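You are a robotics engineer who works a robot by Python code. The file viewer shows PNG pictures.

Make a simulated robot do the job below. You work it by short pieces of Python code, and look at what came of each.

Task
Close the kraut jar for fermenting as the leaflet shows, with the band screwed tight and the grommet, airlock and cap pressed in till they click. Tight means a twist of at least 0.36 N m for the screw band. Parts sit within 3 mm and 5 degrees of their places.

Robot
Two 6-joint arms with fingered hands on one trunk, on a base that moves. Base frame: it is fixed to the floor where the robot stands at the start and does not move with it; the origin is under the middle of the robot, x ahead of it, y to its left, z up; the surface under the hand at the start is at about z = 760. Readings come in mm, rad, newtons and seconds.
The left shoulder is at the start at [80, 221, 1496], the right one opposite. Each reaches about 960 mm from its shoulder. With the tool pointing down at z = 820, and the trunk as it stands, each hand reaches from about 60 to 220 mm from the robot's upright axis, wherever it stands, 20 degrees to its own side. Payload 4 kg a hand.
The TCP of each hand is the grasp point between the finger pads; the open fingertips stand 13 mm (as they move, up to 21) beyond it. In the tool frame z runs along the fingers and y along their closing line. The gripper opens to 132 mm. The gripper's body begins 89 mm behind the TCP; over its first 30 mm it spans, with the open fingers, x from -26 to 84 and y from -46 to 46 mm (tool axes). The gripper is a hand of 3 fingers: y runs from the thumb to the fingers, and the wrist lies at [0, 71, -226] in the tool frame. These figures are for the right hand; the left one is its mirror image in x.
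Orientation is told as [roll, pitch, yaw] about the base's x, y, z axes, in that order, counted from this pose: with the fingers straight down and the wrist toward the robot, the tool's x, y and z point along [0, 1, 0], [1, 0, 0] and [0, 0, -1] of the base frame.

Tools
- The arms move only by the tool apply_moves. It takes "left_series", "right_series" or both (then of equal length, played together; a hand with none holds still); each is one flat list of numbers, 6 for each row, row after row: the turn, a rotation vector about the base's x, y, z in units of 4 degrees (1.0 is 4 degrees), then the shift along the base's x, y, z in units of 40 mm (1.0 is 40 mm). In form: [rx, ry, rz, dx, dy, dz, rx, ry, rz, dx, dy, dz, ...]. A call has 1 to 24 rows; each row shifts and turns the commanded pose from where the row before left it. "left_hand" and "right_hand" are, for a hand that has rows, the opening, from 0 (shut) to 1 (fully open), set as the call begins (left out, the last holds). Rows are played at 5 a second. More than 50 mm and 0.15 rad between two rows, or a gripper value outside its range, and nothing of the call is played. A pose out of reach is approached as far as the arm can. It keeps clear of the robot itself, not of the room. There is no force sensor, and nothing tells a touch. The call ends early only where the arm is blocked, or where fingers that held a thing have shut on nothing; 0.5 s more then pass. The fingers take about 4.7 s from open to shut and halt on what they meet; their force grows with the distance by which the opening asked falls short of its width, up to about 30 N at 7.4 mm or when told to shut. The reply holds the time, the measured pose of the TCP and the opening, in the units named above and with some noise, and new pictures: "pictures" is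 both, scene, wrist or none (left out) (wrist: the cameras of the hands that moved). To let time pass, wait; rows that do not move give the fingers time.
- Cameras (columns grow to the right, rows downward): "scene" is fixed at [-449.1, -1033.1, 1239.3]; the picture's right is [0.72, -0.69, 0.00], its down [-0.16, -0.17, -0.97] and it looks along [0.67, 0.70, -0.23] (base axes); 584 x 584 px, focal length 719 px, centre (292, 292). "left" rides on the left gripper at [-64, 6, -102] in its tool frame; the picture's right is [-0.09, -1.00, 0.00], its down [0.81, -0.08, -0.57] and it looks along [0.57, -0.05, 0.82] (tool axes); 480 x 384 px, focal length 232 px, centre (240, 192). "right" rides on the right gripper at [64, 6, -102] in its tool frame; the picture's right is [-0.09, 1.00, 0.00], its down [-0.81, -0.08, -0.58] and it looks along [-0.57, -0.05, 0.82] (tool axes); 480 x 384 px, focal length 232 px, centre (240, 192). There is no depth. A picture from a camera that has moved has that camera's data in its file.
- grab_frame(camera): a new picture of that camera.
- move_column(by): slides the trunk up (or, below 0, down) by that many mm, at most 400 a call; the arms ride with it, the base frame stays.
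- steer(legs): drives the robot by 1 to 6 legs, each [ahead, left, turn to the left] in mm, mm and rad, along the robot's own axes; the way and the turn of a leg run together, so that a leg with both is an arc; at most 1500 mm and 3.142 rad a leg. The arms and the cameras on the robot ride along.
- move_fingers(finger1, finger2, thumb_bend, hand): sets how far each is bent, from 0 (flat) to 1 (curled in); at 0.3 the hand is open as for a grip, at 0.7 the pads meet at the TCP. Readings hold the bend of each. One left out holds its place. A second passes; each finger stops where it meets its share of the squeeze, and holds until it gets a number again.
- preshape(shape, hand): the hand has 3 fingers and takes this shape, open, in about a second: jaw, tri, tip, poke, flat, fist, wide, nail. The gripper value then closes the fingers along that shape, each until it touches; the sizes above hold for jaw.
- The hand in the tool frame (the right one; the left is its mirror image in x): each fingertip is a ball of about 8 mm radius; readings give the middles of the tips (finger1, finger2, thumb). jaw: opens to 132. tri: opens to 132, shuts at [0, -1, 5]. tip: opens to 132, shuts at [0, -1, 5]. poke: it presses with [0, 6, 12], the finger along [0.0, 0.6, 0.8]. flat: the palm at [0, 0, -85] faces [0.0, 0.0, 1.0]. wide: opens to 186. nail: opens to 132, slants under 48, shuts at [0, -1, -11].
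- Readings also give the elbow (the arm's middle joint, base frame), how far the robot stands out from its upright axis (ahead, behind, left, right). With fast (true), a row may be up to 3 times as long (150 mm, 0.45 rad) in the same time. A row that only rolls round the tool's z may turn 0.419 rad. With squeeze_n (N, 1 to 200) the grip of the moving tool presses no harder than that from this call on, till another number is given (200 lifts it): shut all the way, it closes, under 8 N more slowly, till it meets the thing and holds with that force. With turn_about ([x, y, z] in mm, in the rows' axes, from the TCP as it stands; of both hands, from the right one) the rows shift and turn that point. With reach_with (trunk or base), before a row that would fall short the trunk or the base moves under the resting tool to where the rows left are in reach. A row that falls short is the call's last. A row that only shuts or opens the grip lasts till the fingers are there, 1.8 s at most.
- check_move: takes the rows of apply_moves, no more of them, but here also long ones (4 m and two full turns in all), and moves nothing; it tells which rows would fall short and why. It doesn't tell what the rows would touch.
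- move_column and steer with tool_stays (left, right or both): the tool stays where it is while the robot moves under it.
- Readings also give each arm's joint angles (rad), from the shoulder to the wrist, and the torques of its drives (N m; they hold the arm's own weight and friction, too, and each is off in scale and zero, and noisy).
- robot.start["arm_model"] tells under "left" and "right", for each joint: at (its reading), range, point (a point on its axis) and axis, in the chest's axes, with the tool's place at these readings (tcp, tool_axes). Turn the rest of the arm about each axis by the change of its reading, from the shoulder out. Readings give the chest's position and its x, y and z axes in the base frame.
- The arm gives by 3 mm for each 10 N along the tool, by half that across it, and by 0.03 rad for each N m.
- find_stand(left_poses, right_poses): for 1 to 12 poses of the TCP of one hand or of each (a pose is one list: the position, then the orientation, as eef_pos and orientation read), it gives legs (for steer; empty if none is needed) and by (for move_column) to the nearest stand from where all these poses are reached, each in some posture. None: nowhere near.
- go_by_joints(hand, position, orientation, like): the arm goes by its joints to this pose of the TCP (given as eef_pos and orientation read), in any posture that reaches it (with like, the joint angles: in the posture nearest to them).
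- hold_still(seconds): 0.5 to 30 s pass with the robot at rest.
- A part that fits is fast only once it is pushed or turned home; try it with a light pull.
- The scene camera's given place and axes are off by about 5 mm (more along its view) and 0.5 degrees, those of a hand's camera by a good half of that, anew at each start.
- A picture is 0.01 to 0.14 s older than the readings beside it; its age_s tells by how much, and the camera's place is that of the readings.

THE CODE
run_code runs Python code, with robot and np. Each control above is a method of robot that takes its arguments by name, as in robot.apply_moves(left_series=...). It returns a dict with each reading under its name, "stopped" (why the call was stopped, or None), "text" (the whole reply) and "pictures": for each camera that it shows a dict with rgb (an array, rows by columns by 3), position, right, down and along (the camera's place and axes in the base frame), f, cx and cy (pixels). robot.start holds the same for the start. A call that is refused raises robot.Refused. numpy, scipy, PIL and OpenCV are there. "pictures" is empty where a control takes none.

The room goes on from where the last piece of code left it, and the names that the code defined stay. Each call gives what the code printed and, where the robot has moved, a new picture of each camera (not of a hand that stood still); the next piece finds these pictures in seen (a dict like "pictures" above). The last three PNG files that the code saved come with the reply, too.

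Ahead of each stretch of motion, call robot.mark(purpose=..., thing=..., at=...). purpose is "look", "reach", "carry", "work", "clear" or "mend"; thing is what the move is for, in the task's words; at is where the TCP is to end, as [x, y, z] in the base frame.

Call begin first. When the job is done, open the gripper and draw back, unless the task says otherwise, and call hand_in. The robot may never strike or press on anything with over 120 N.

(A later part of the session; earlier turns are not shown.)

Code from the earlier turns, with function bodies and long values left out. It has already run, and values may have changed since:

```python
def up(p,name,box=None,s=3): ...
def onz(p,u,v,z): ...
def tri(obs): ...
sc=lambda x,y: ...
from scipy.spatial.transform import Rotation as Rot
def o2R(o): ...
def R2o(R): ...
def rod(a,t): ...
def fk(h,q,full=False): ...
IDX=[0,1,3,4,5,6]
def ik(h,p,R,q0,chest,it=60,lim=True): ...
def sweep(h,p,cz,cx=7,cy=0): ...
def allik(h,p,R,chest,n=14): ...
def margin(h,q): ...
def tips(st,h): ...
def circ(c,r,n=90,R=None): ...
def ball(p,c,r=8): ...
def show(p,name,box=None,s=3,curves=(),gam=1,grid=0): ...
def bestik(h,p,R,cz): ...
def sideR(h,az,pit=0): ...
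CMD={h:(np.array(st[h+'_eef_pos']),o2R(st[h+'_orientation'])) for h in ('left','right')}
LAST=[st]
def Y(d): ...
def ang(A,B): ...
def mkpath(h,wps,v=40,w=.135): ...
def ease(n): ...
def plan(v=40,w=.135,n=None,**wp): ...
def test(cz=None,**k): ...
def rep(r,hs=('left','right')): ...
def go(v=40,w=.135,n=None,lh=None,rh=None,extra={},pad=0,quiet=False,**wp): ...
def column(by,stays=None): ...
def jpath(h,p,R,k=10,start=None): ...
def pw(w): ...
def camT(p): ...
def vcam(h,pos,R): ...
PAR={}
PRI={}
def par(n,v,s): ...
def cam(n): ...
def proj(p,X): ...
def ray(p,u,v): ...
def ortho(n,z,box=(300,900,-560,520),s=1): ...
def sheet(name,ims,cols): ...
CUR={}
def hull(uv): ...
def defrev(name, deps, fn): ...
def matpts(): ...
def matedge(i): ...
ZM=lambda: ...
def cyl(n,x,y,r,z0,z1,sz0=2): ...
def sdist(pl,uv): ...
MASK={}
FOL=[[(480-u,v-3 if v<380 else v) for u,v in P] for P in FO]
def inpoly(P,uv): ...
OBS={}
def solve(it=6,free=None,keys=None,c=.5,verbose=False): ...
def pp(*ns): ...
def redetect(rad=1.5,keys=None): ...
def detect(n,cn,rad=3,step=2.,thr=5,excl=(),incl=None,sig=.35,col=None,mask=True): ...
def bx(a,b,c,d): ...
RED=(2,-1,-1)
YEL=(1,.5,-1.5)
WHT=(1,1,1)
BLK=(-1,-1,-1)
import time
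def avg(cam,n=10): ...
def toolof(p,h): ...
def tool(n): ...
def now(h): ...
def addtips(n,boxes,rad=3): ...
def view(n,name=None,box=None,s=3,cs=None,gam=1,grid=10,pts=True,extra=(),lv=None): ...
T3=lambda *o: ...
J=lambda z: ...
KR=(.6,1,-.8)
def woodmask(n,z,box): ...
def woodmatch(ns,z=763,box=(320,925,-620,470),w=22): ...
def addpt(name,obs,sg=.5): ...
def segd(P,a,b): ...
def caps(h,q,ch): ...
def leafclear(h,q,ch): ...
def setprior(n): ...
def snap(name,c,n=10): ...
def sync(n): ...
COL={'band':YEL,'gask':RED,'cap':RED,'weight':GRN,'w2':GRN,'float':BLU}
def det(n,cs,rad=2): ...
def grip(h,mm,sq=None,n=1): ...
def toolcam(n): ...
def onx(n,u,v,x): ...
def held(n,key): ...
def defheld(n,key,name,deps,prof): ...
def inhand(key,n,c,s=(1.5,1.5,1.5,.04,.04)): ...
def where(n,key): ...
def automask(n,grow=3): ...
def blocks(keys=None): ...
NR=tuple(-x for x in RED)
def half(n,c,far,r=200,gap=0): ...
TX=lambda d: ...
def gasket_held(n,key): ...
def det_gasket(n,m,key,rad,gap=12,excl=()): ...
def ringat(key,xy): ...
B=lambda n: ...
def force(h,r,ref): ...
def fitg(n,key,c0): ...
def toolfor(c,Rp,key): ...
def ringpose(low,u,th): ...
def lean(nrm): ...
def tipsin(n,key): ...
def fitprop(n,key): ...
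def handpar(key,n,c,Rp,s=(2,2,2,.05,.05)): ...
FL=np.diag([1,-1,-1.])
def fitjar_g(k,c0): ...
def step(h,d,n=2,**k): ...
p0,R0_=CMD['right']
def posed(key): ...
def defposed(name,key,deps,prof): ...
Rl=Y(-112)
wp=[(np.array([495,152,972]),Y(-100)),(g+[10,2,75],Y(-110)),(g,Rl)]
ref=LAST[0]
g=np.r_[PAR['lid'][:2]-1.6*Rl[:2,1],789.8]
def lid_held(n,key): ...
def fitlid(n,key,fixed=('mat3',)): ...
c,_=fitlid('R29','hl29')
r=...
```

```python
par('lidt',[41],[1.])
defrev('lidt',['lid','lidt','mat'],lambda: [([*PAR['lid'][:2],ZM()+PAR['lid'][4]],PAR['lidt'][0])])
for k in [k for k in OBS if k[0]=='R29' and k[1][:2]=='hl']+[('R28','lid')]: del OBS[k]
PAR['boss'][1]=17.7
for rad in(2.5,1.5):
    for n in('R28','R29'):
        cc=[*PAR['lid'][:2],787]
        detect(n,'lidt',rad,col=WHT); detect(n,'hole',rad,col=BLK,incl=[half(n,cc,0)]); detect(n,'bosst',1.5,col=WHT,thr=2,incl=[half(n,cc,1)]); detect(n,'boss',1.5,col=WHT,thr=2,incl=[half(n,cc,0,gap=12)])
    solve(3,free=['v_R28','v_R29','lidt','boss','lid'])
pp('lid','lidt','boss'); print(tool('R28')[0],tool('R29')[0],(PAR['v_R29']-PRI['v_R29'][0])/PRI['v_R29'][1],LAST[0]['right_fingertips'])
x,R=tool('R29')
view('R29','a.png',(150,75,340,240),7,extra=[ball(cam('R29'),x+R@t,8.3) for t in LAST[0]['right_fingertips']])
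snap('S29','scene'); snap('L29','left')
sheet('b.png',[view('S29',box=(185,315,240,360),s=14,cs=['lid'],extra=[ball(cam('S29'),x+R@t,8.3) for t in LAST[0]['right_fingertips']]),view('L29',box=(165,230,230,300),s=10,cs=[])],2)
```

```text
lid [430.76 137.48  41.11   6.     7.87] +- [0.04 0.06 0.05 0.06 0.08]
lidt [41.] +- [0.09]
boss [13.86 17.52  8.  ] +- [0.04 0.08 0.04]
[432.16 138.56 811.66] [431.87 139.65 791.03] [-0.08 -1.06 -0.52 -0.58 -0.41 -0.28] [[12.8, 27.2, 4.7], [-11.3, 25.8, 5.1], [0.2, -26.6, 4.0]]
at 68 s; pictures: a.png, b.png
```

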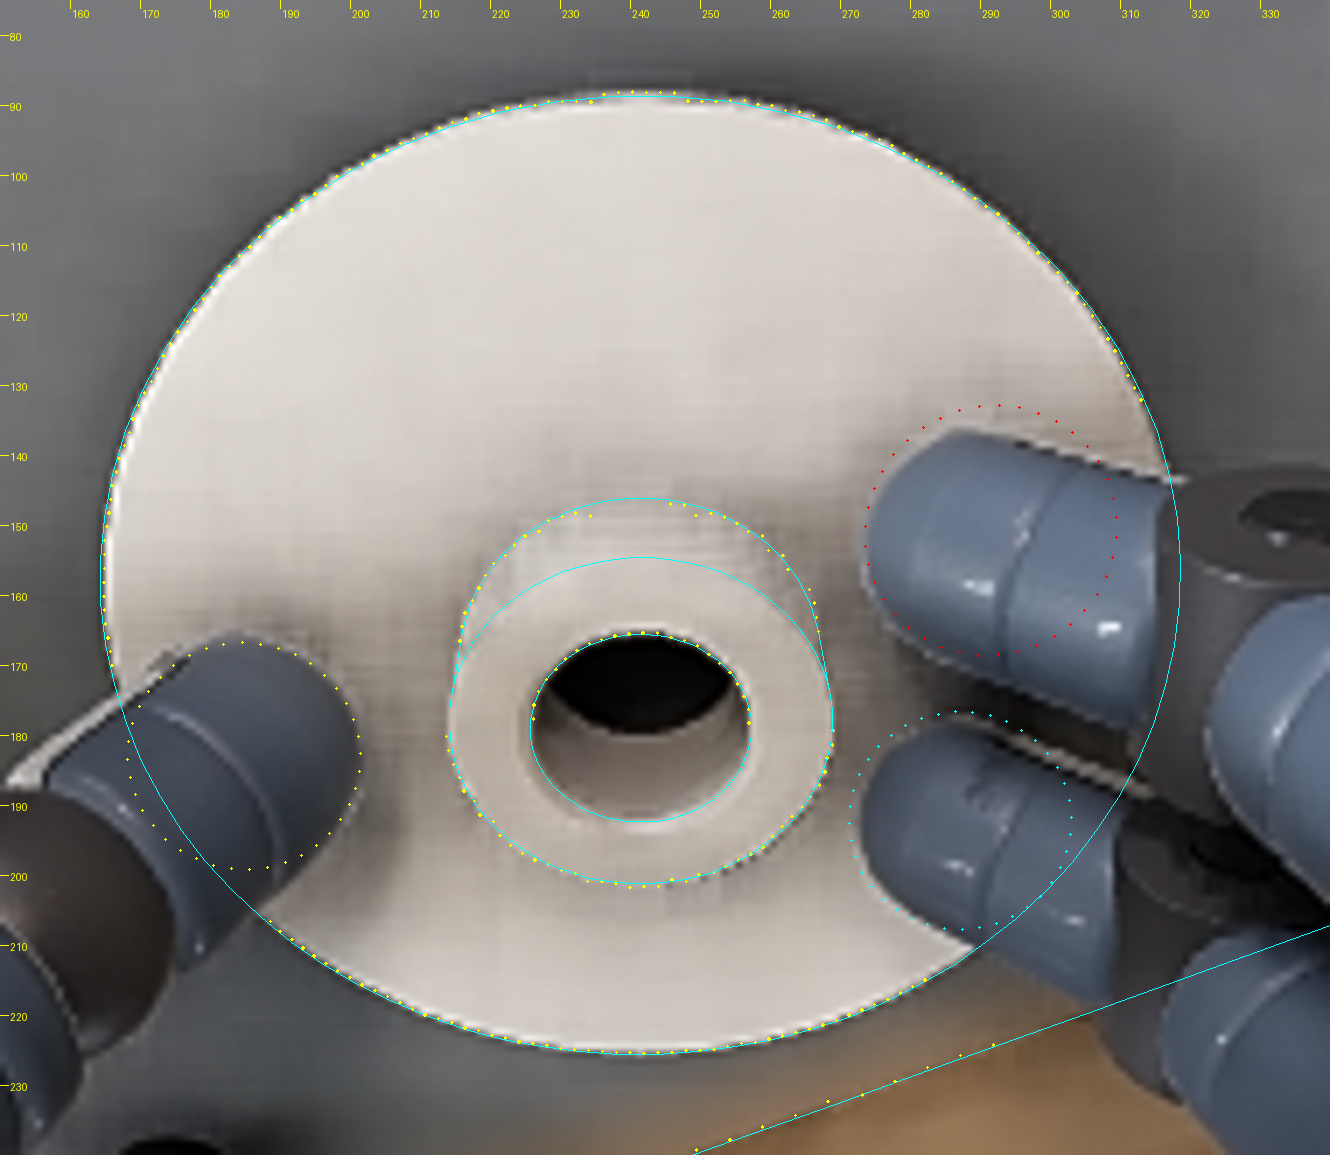

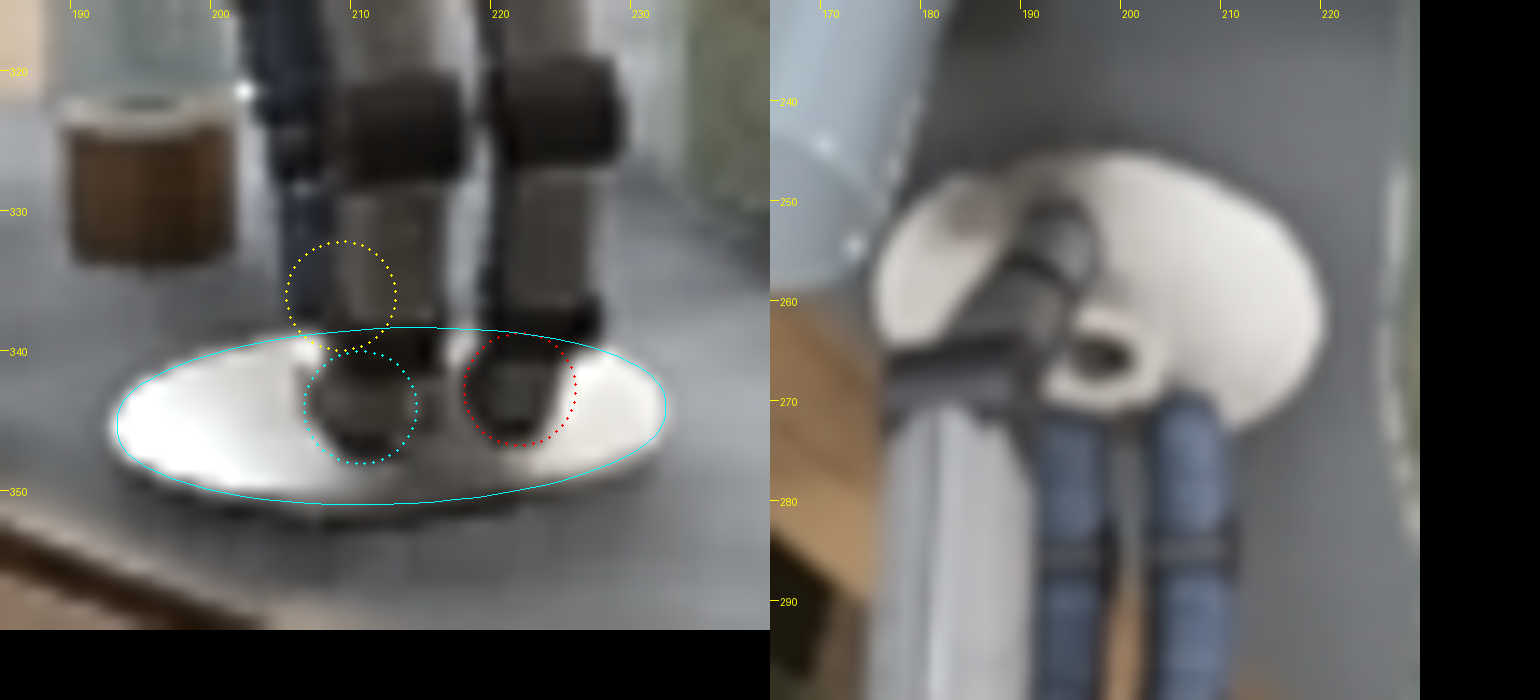

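```python
def lid_held(n,key):
    defheld(n,key,'hl',['lid','lidt'],lambda: [(PAR['lidt'][0],PAR['lid'][4])])
    defheld(n,key,'hlo',['lid'],lambda: [(PAR['lid'][2],PAR['lid'][k]) for k in(3,4)])
    defheld(n,key,'hlh',['boss'],lambda: [(PAR['boss'][2],PAR['boss'][1])])
r=step('right',[-.2,-.3,-.6],n=1,rh=0,extra=dict(squeeze_n=5),pad=3); time.sleep(.7); force('right',r,ref); print(r['right_fingertips'])
snap('R30','right');automask('R30'); inhand('hl30','R30',[*PAR['lid'][:2],ZM()]); fitlid('R30','hl30')
robot.mark(purpose='carry',thing='lid',at=[*PAR['jar'],955])
r=step('right',[0,0,11])
snap('R31','right');automask('R31'); par('hl31',PAR['hl30'],(2,2,2,.05,.05)); fitlid('R31','hl31'); snap('S31','scene')
view('R31','a.png',(110,70,390,270),4); view('S31','b.png',(175,300,255,370),12,cs=['hloR31'])
```

```text
t 70.0 stopped None chest [2.3, 2.0, 1401.6]
  right [431.8, 138.6, 790.4] [  -0.06    0.17 -112.19] err [ 0.69 -0.02  1.2 ] w 23.5 q [-0.74  0.14  1.49  0.34 -1.    2.6 ] tau [ 1.95 12.01  5.34  0.42  0.1  -0.07]
  force on hand about [0.22 0.12 3.32] dtau [-0.07 -2.4  -1.36 -0.08 -0.26  0.  ]
[[11.9, 18.5, 4.4], [-12.3, 19.3, 5.5], [0.2, -19.8, 3.7]]
hl30 [-0.21  2.03 20.35 -0.    0.  ]
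  tips (r,z) on part [20.64 16.28 21.41 16.26 21.5  17.4 ]
  part [430.7  137.69 769.12] tilt [0.32 0.07] in hand [-0.14  1.79 21.23] [-0.3  -0.16] sd [0.11 0.1  0.2  0.01 0.  ]
t 70.9 stopped None chest [2.5, 2.0, 1401.6]
  right [429.3, 137.7, 800.6] [  -0.11    0.17 -112.19] err [-1.81 -0.92  0.4 ] w 22.8 q [-0.74  0.14  1.52  0.33 -1.03  2.61] tau [ 2.05 14.23  7.15  0.48  0.31 -0.06]
  tips (r,z) on part [20.25 16.58 21.81 16.58 21.19 17.39]
  part [429.72 135.93 778.54] tilt [ 0.04 -0.31] in hand [ 0.01  2.04 21.4 ] [ 0.17 -0.13] sd [0.12 0.11 0.21 0.01 0.  ]
at 71 s; pictures: scene, right, a.png, b.png
```

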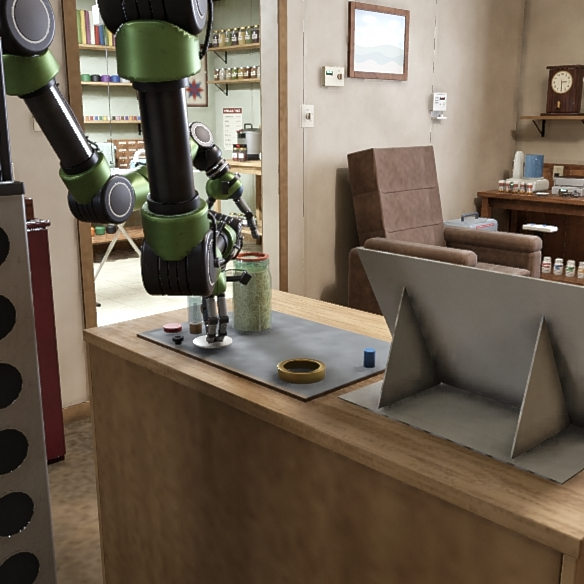

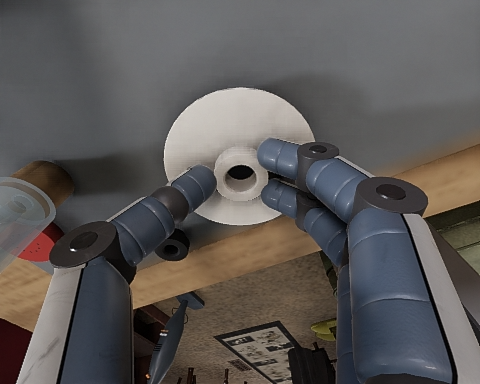

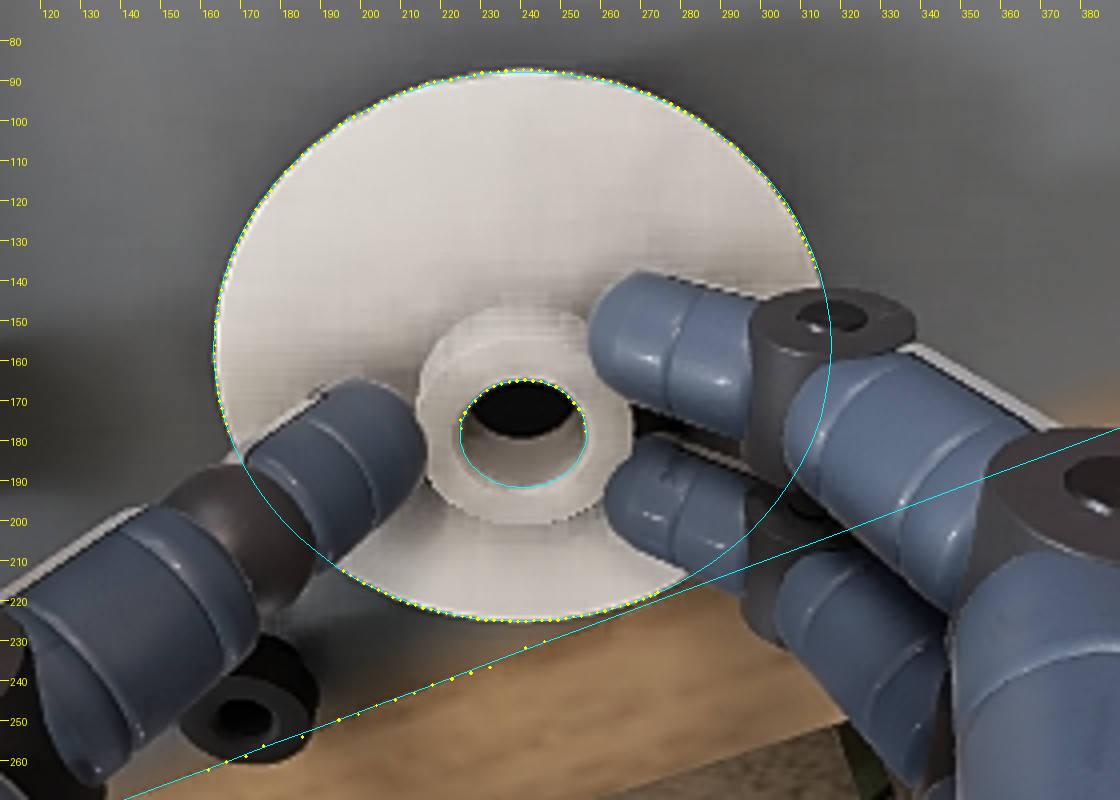

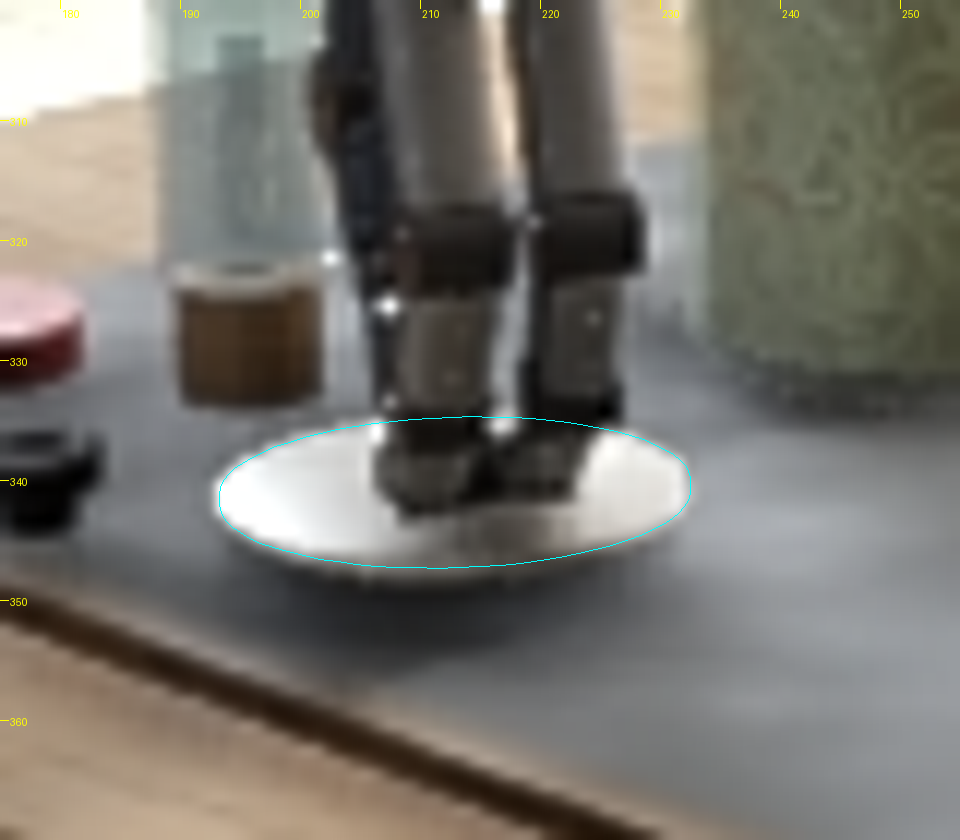

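```python
sync('R31'); p0,R0_=CMD['right']
G=(PAR['g3'][:2]*2+PAR['jar'])/3
jt,Rj=toolfor([*G,947.5],Rl@FL,'hl31')
wp=[(p0+[8,0,120],Rj),(jt+[-100,-36,18],Rj),(jt+[-10,-4,10],Rj),(jt,Rj)]
r=go(right=wp,v=25)
def fitjar_l(k,c0,rads=(3,1.5)):
    n,l,key='R'+k,'L'+k,'hl'+k
    snap(n,'right');snap(l,'left');automask(n);MASK[l]=FOL
    par(key,c0,[1.,1.,1.,.03,.03]); lid_held(n,key)
    for rad in rads:
        det(n,['mat2','band'],rad); det(l,['mat1','mat2','cap','float'],rad)
        ex=[CUR['hlo'+n][1](cam(n))+[0,-3]]; exl=[CUR['hlo'+n][1](cam(l))+[0,-3]]
        detect(n,'kbody',rad,col=KR,incl=[bx(170,30,310,84)]); detect(l,'kbody',rad,col=KR,incl=[bx(200,150,320,280)])
        detect(n,'g3',rad,col=RED,excl=ex); detect(l,'g3',rad,col=RED,excl=exl)
        detect(n,'hl'+n,rad,col=WHT); detect(n,'hlh'+n,rad,col=BLK,incl=[half(n,held(n,key)[0]+[0,0,17],0)]); detect(l,'hlo'+n,rad,col=WHT)
        solve(3,free=['v_'+n,'v_'+l,key])
    tipsin(n,key); return where(n,key)
if not r['stopped']:
    fitjar_l('32',PAR['hl31']); sync('R32'); snap('S32','scene'); pp('g3')
    view('R32','a.png',(120,40,360,260),5)
    sheet('b.png',[view('L32',box=(200,240,340,384),s=6),view('S32',box=(222,225,282,290),s=10,cs=['hloR32'])],2)
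```

```text
right true [430.48 137.78 799.95] [  -0.02    0.1  -112.16] minus cmd [-0.63 -0.84 -0.25] [ 0.1  -0.02 -0.16]
t 74.2 stopped None chest [4.0, 2.3, 1401.7]
  right [587.3, 190.4, 968.7] [   0.17   -0.46 -111.61] err [ 1.84 -1.21 -0.2 ] w 23.1 q [-0.63  0.64  1.27  0.36 -1.31  2.59] tau [ 1.93 21.93  6.76  0.55  0.41 -0.14]
  tips (r,z) on part [19.99 16.82 21.17 16.68 20.93 17.82]
  part [585.92 189.12 947.33] tilt [0.48 0.53] in hand [-0.02  1.9  21.69] [-0.23 -0.46] sd [0.09 0.08 0.17 0.   0.  ]
  right true [586.63 191.06 969.  ] [   0.2    -0.44 -111.54] minus cmd [ 1.17 -0.55  0.11] [-0.28  0.04  0.46]
g3 [584.49 189.4  932.66   0.01  -0.  ] +- [0.13 0.16 0.15 0.   0.  ]
at 74 s; pictures: scene, right, a.png, b.png
```

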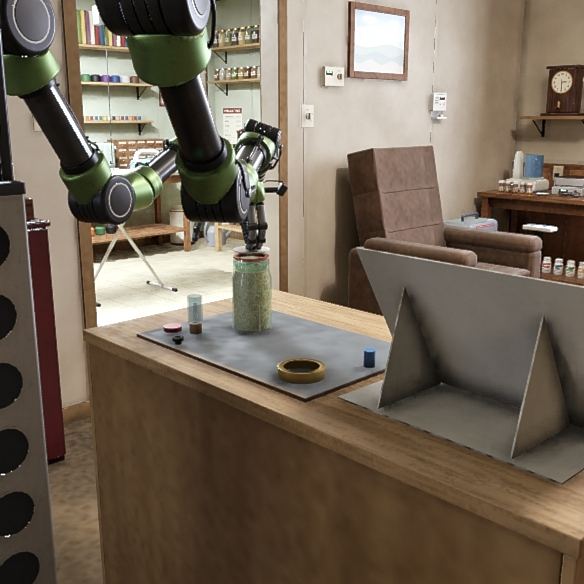

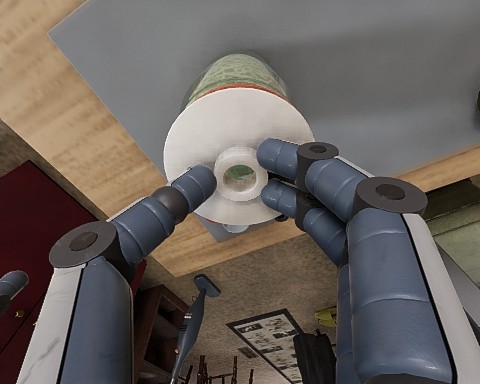

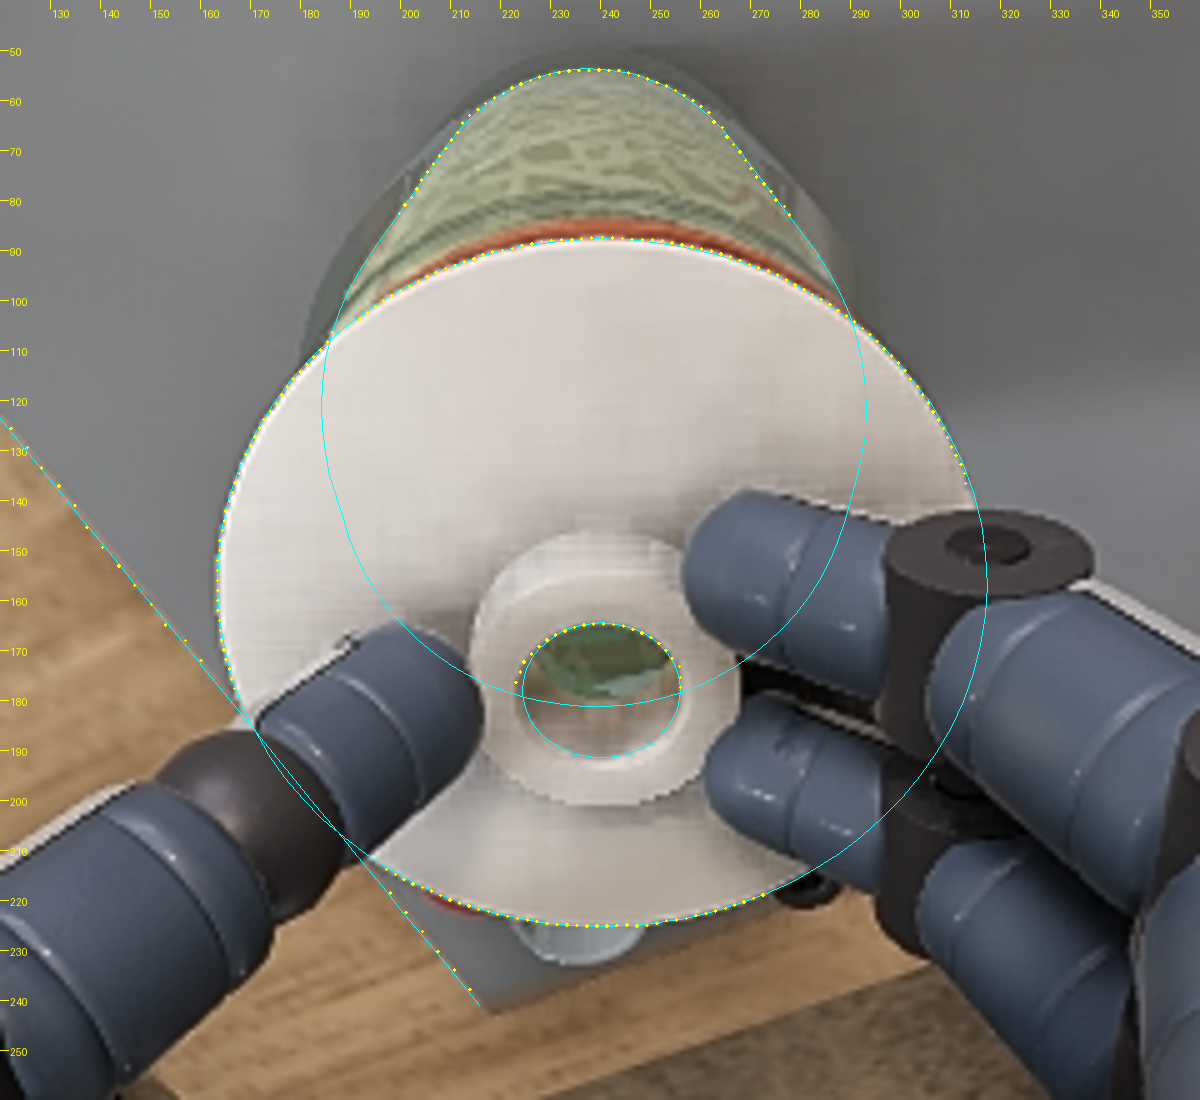

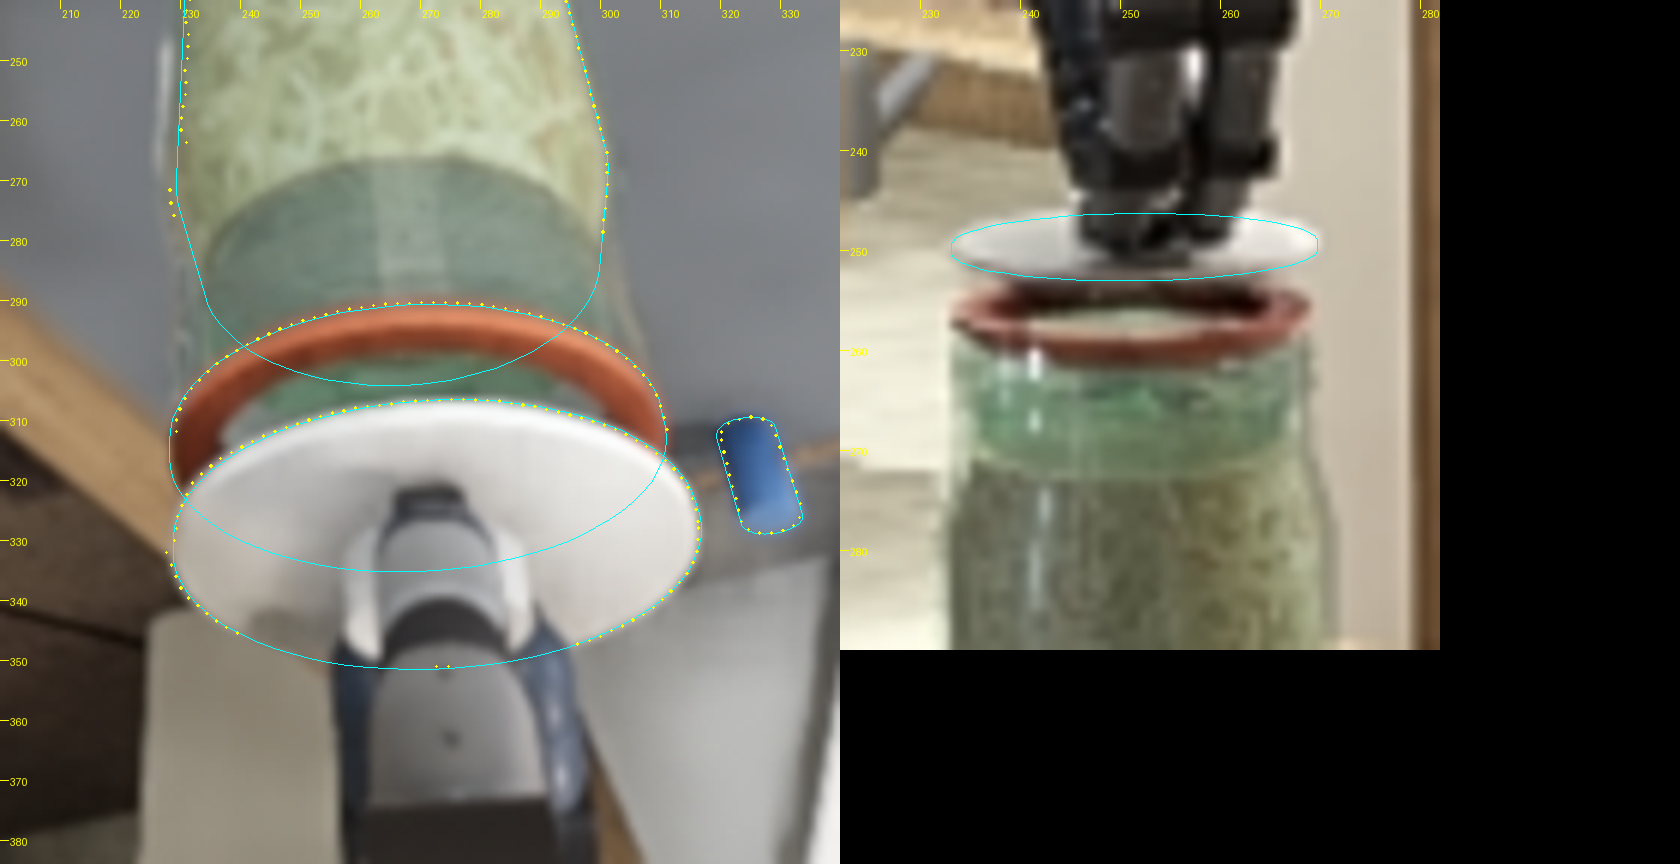

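```python
c,_=held('R32','hl32')
r=go(right=[toolfor([*G,941.3],Rl@FL,'hl32')],n=2); ref=r
c,_=fitjar_l('33',PAR['hl32'])
if np.linalg.norm(c[:2]-G)<1.0:
    d=np.r_[(G-c[:2])*.6,934.0-c[2]]; p0,R0_=CMD['right']
    r=go(right=[(p0+[d[0],d[1],-1],R0_),(p0+d,R0_)],n=3); force('right',r,ref)
    c,_=fitjar_l('34',PAR['hl33']); snap('S34','scene')
    view('R34','a.png',(120,40,360,260),4)
    sheet('b.png',[view('L34',box=(200,240,340,384),s=6),view('S34',box=(222,230,282,290),s=10,cs=['hloR34'])],2)
```

```text
t 75.0 stopped None chest [3.9, 2.3, 1401.7]
  right [584.2, 192.7, 962.6] [   0.57    0.46 -112.19] err [-1.06  1.32 -0.4 ] w 23.1 q [-0.63  0.62  1.28  0.36 -1.28  2.59] tau [ 1.78 21.28  7.    0.56  0.42 -0.09]
  tips (r,z) on part [19.98 16.72 21.22 16.57 20.9  17.82]
  part [584.39 190.38 941.03] tilt [-0.17 -0.05] in hand [ 0.03  1.92 21.63] [-0.38 -0.45] sd [0.09 0.08 0.17 0.   0.  ]
t 76.1 stopped None chest [3.7, 2.2, 1401.7]
  right [585.0, 192.1, 957.2] [   0.57    0.34 -112.19] err [-0.46  1.17  1.23] w 23.1 q [-0.63  0.61  1.26  0.36 -1.26  2.58] tau [ 1.87 21.25  6.17  0.5   0.36 -0.1 ]
  force on hand about [-0.21 -0.16  1.76] dtau [ 0.09 -0.03 -0.83 -0.06 -0.06 -0.01]
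  tips (r,z) on part [19.99 16.75 21.26 16.37 20.86 18.1 ]
  part [584.32 190.28 935.72] tilt [0.65 0.33] in hand [-0.1   2.05 21.71] [-0.94 -1.  ] sd [0.09 0.08 0.16 0.   0.  ]
at 76 s; pictures: scene, right, a.png, b.png
```

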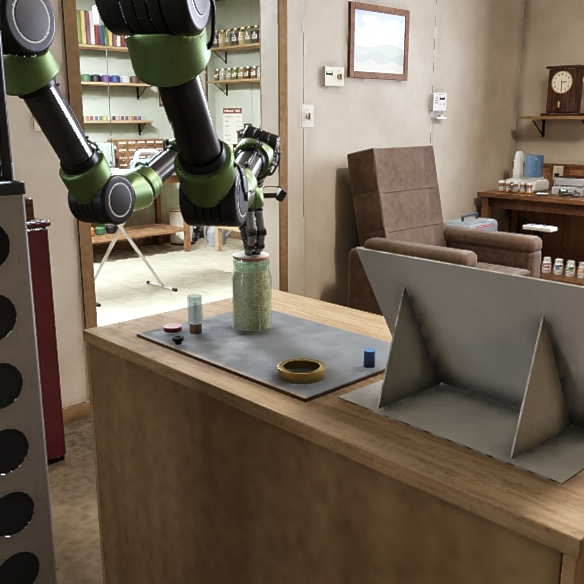

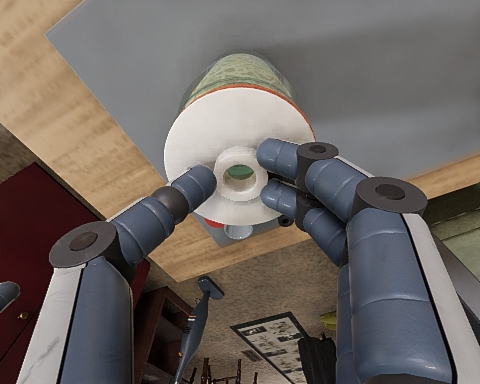

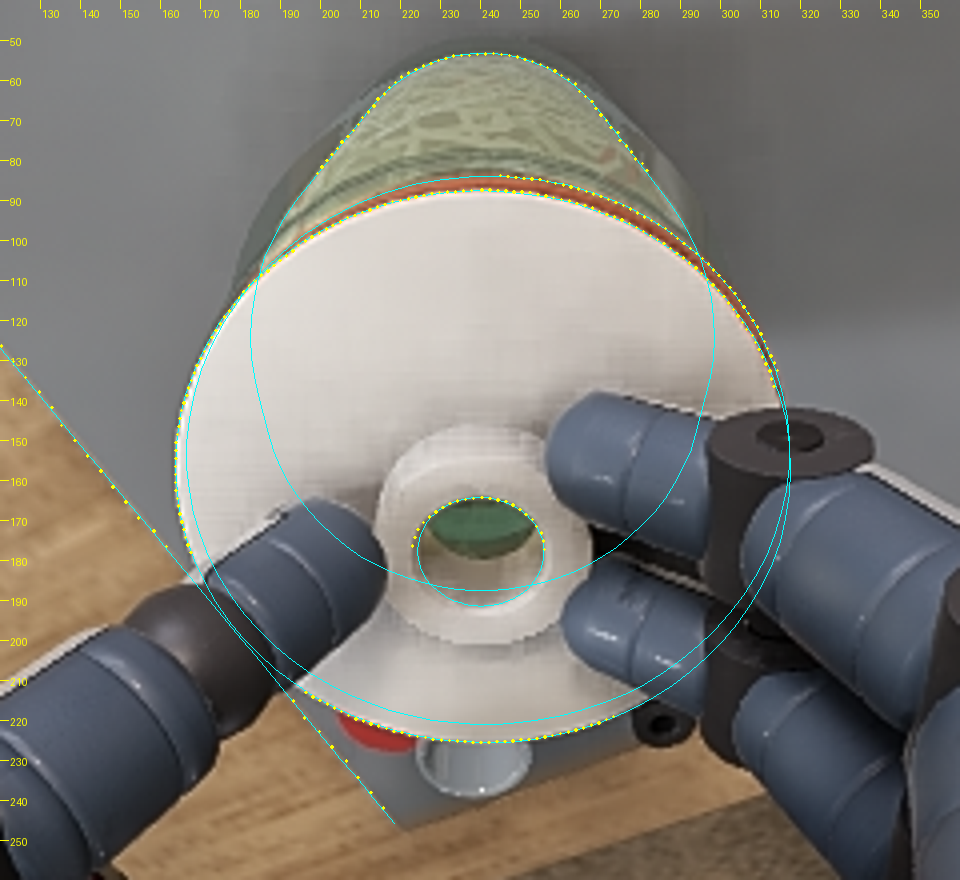

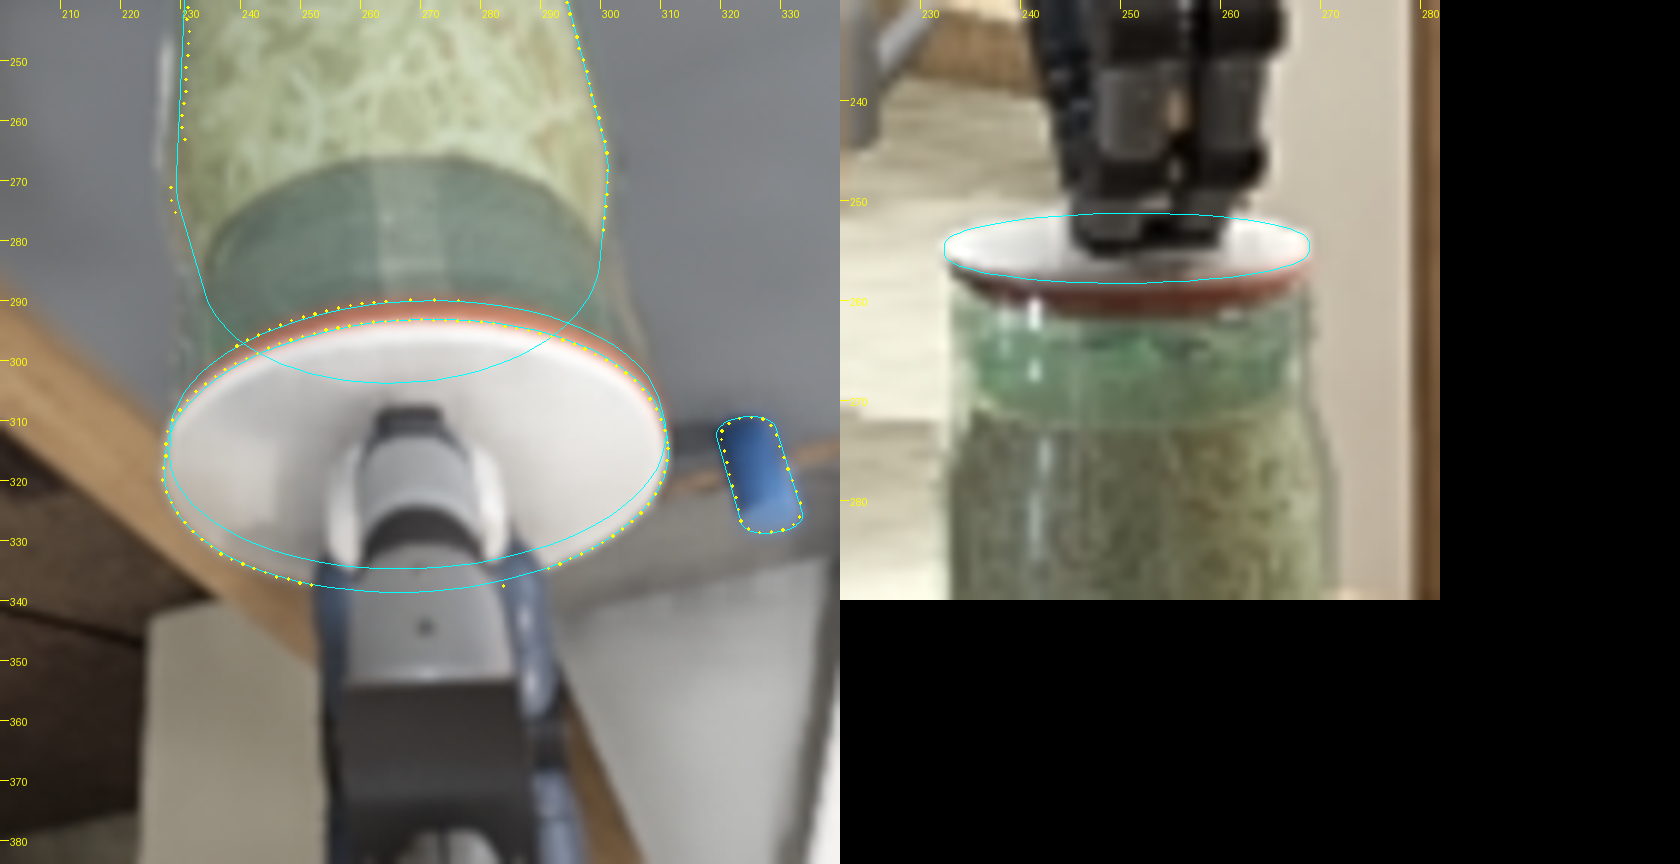

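```python
robot.mark(purpose='work',thing='lid',at=(CMD['right'][0]-[0,0,1]).tolist())
r=step('right',[0,0,-1.8],n=1); force('right',r,ref)
robot.mark(purpose='clear',thing='lid',at=(CMD['right'][0]+[0,0,40]).tolist())
p0,R0_=CMD['right']
r=go(right=[(p0+[0,0,4],R0_)],n=2,rh=36)
r=go(right=[(p0+[0,0,22],R0_),(p0+[-3,-6,42],R0_)],v=14,rh=60); time.sleep(.5)
snap('R35','right');snap('L35','left');snap('S35','scene');automask('R35');MASK['L35']=FOL
par('l3',[*PAR['jar'],935.3,0,0],[2,2,2,.05,.05])
defposed('l3','l3',['lid'],lambda: [(PAR['lid'][2],PAR['lid'][k]) for k in(3,4)]); defposed('l3t','l3',['lid','lidt'],lambda: [(PAR['lidt'][0],PAR['lid'][4])]); defposed('l3h','l3',['boss'],lambda: [(PAR['boss'][2],PAR['boss'][1])])
defposed('l3b','l3',['boss'],lambda: [(PAR['boss'][0],PAR['boss'][1])])
for rad in(3,1.5):
    det('R35',['mat1','mat2'],rad); det('L35',['mat1','mat2','float','cap'],rad)
    detect('R35','kbody',rad,col=KR,incl=[bx(150,30,310,66)]); detect('L35','kbody',rad,col=KR,incl=[bx(200,150,320,280)])
    detect('R35','l3t',rad,col=(0,1,1)); detect('L35','l3',rad,col=(0,1,1)); detect('R35','l3h',rad,col=BLK,incl=[half('R35',J(953),0,gap=3)])
    solve(3,free=['v_R35','v_L35','l3'])
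pp('l3'); print(np.degrees(PAR['l3'][3:])); sync('R35')
view('R35','a.png',(120,30,360,250),5)
sheet('b.png',[view('L35',box=(160,220,340,384),s=5),view('S35',box=(222,230,282,290),s=10,cs=['l3','g3'])],2)
for flip in(0,1):
  for pit in(0,10,20,30,40):
    o=[]
    for az in range(-30,-151,-10):
        R=sideR('left',az,pit)@(np.diag([-1,-1,1.]) if flip else np.eye(3)); q=bestik('left',J(845),R,1401)
        if q is not None: o.append('%d:%.2f'%(az,margin('left',q)))
    print('flip',flip,'pitch',pit,o)
for yw in range(-15,-146,-10):
    q=bestik('right',J(942),Y(yw),1401); print(yw,None if q is None else q[IDX])
```

```text
t 76.4 stopped None chest [3.7, 2.3, 1401.7]
  right [584.9, 192.0, 957.1] [   0.57    0.34 -112.19] err [-0.56  1.07  2.93] w 23.1 q [-0.63  0.61  1.27  0.36 -1.26  2.58] tau [ 2.09 19.31  5.84  0.49  0.3  -0.18]
  force on hand about [-0.37 -0.25  3.1 ] dtau [ 0.31 -1.97 -1.16 -0.07 -0.12 -0.09]
t 77.4 stopped None chest [3.9, 2.3, 1401.7]
  right [585.0, 190.9, 958.4] [   0.57    0.46 -112.19] err [-0.46 -0.03  0.23] w 36.2 q [-0.63  0.61  1.27  0.36 -1.27  2.58] tau [ 2.03 21.05  6.99  0.53  0.29 -0.05]
t 78.5 stopped None chest [3.8, 2.1, 1401.7]
  right [582.4, 184.9, 995.9] [   0.57    0.57 -112.19] err [-0.06 -0.03 -0.27] w 59.6 q [-0.62  0.62  1.36  0.35 -1.36  2.62] tau [ 1.88 22.    6.87  0.47  0.31 -0.03]
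l3 [584.36 190.46 935.12  -0.01   0.01] +- [0.17 0.21 0.21 0.   0.  ]
[-0.46  0.6 ]
  right true [582.19 185.92 994.88] [   0.64    0.58 -112.22] minus cmd [-0.27  0.99 -1.29] [ 0.26 -0.31 -0.22]
flip 0 pitch 0 ['-30:0.39', '-40:0.22', '-50:0.09']
flip 0 pitch 10 ['-30:0.43', '-40:0.25', '-50:0.10', '-60:0.01']
flip 0 pitch 20 ['-30:0.44', '-40:0.26', '-50:0.11']
flip 0 pitch 30 ['-30:0.41', '-40:0.24', '-50:0.09']
flip 0 pitch 40 ['-30:0.36', '-40:0.20', '-50:0.07']
flip 1 pitch 0 ['-40:0.20', '-50:0.63', '-60:0.47', '-70:0.42', '-80:0.45']
flip 1 pitch 10 ['-30:0.32', '-40:0.61', '-50:0.35', '-60:0.28', '-70:0.27', '-80:0.31', '-90:0.40']
flip 1 pitch 20 ['-30:0.93', '-40:0.17', '-60:0.03', '-70:0.11', '-80:0.19', '-90:0.28', '-100:0.40']
flip 1 pitch 30 ['-30:0.86', '-40:0.88', '-50:0.25', '-80:0.07', '-90:0.19', '-100:0.31', '-110:0.44', '-120:0.38']
flip 1 pitch 40 ['-30:0.81', '-40:0.83', '-50:0.55', '-60:0.19', '-90:0.11', '-100:0.24', '-110:0.37', '-120:0.51', '-130:0.48']
-15 None
-25 None
-35 [-0.58  0.98  0.54  0.66 -1.78  1.25]
-45 [-0.58  0.9   0.7   0.69 -1.73  1.43]
-55 [-0.58  0.84  0.82  0.7  -1.66  1.6 ]
-65 [-0.58  0.79  0.92  0.69 -1.59  1.77]
-75 [-0.58  0.74  1.    0.66 -1.51  1.93]
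-85 [-0.59  0.7   1.08  0.61 -1.43  2.09]
-95 [-0.6   0.67  1.14  0.54 -1.35  2.26]
-105 [-0.62  0.64  1.19  0.44 -1.28  2.44]
-115 [-0.63  0.62  1.23  0.34 -1.23  2.63]
-125 [-0.65  0.6   1.25  0.21 -1.19  2.82]
-135 None
-145 None
at 78 s; pictures: scene, right, a.png, b.png
```

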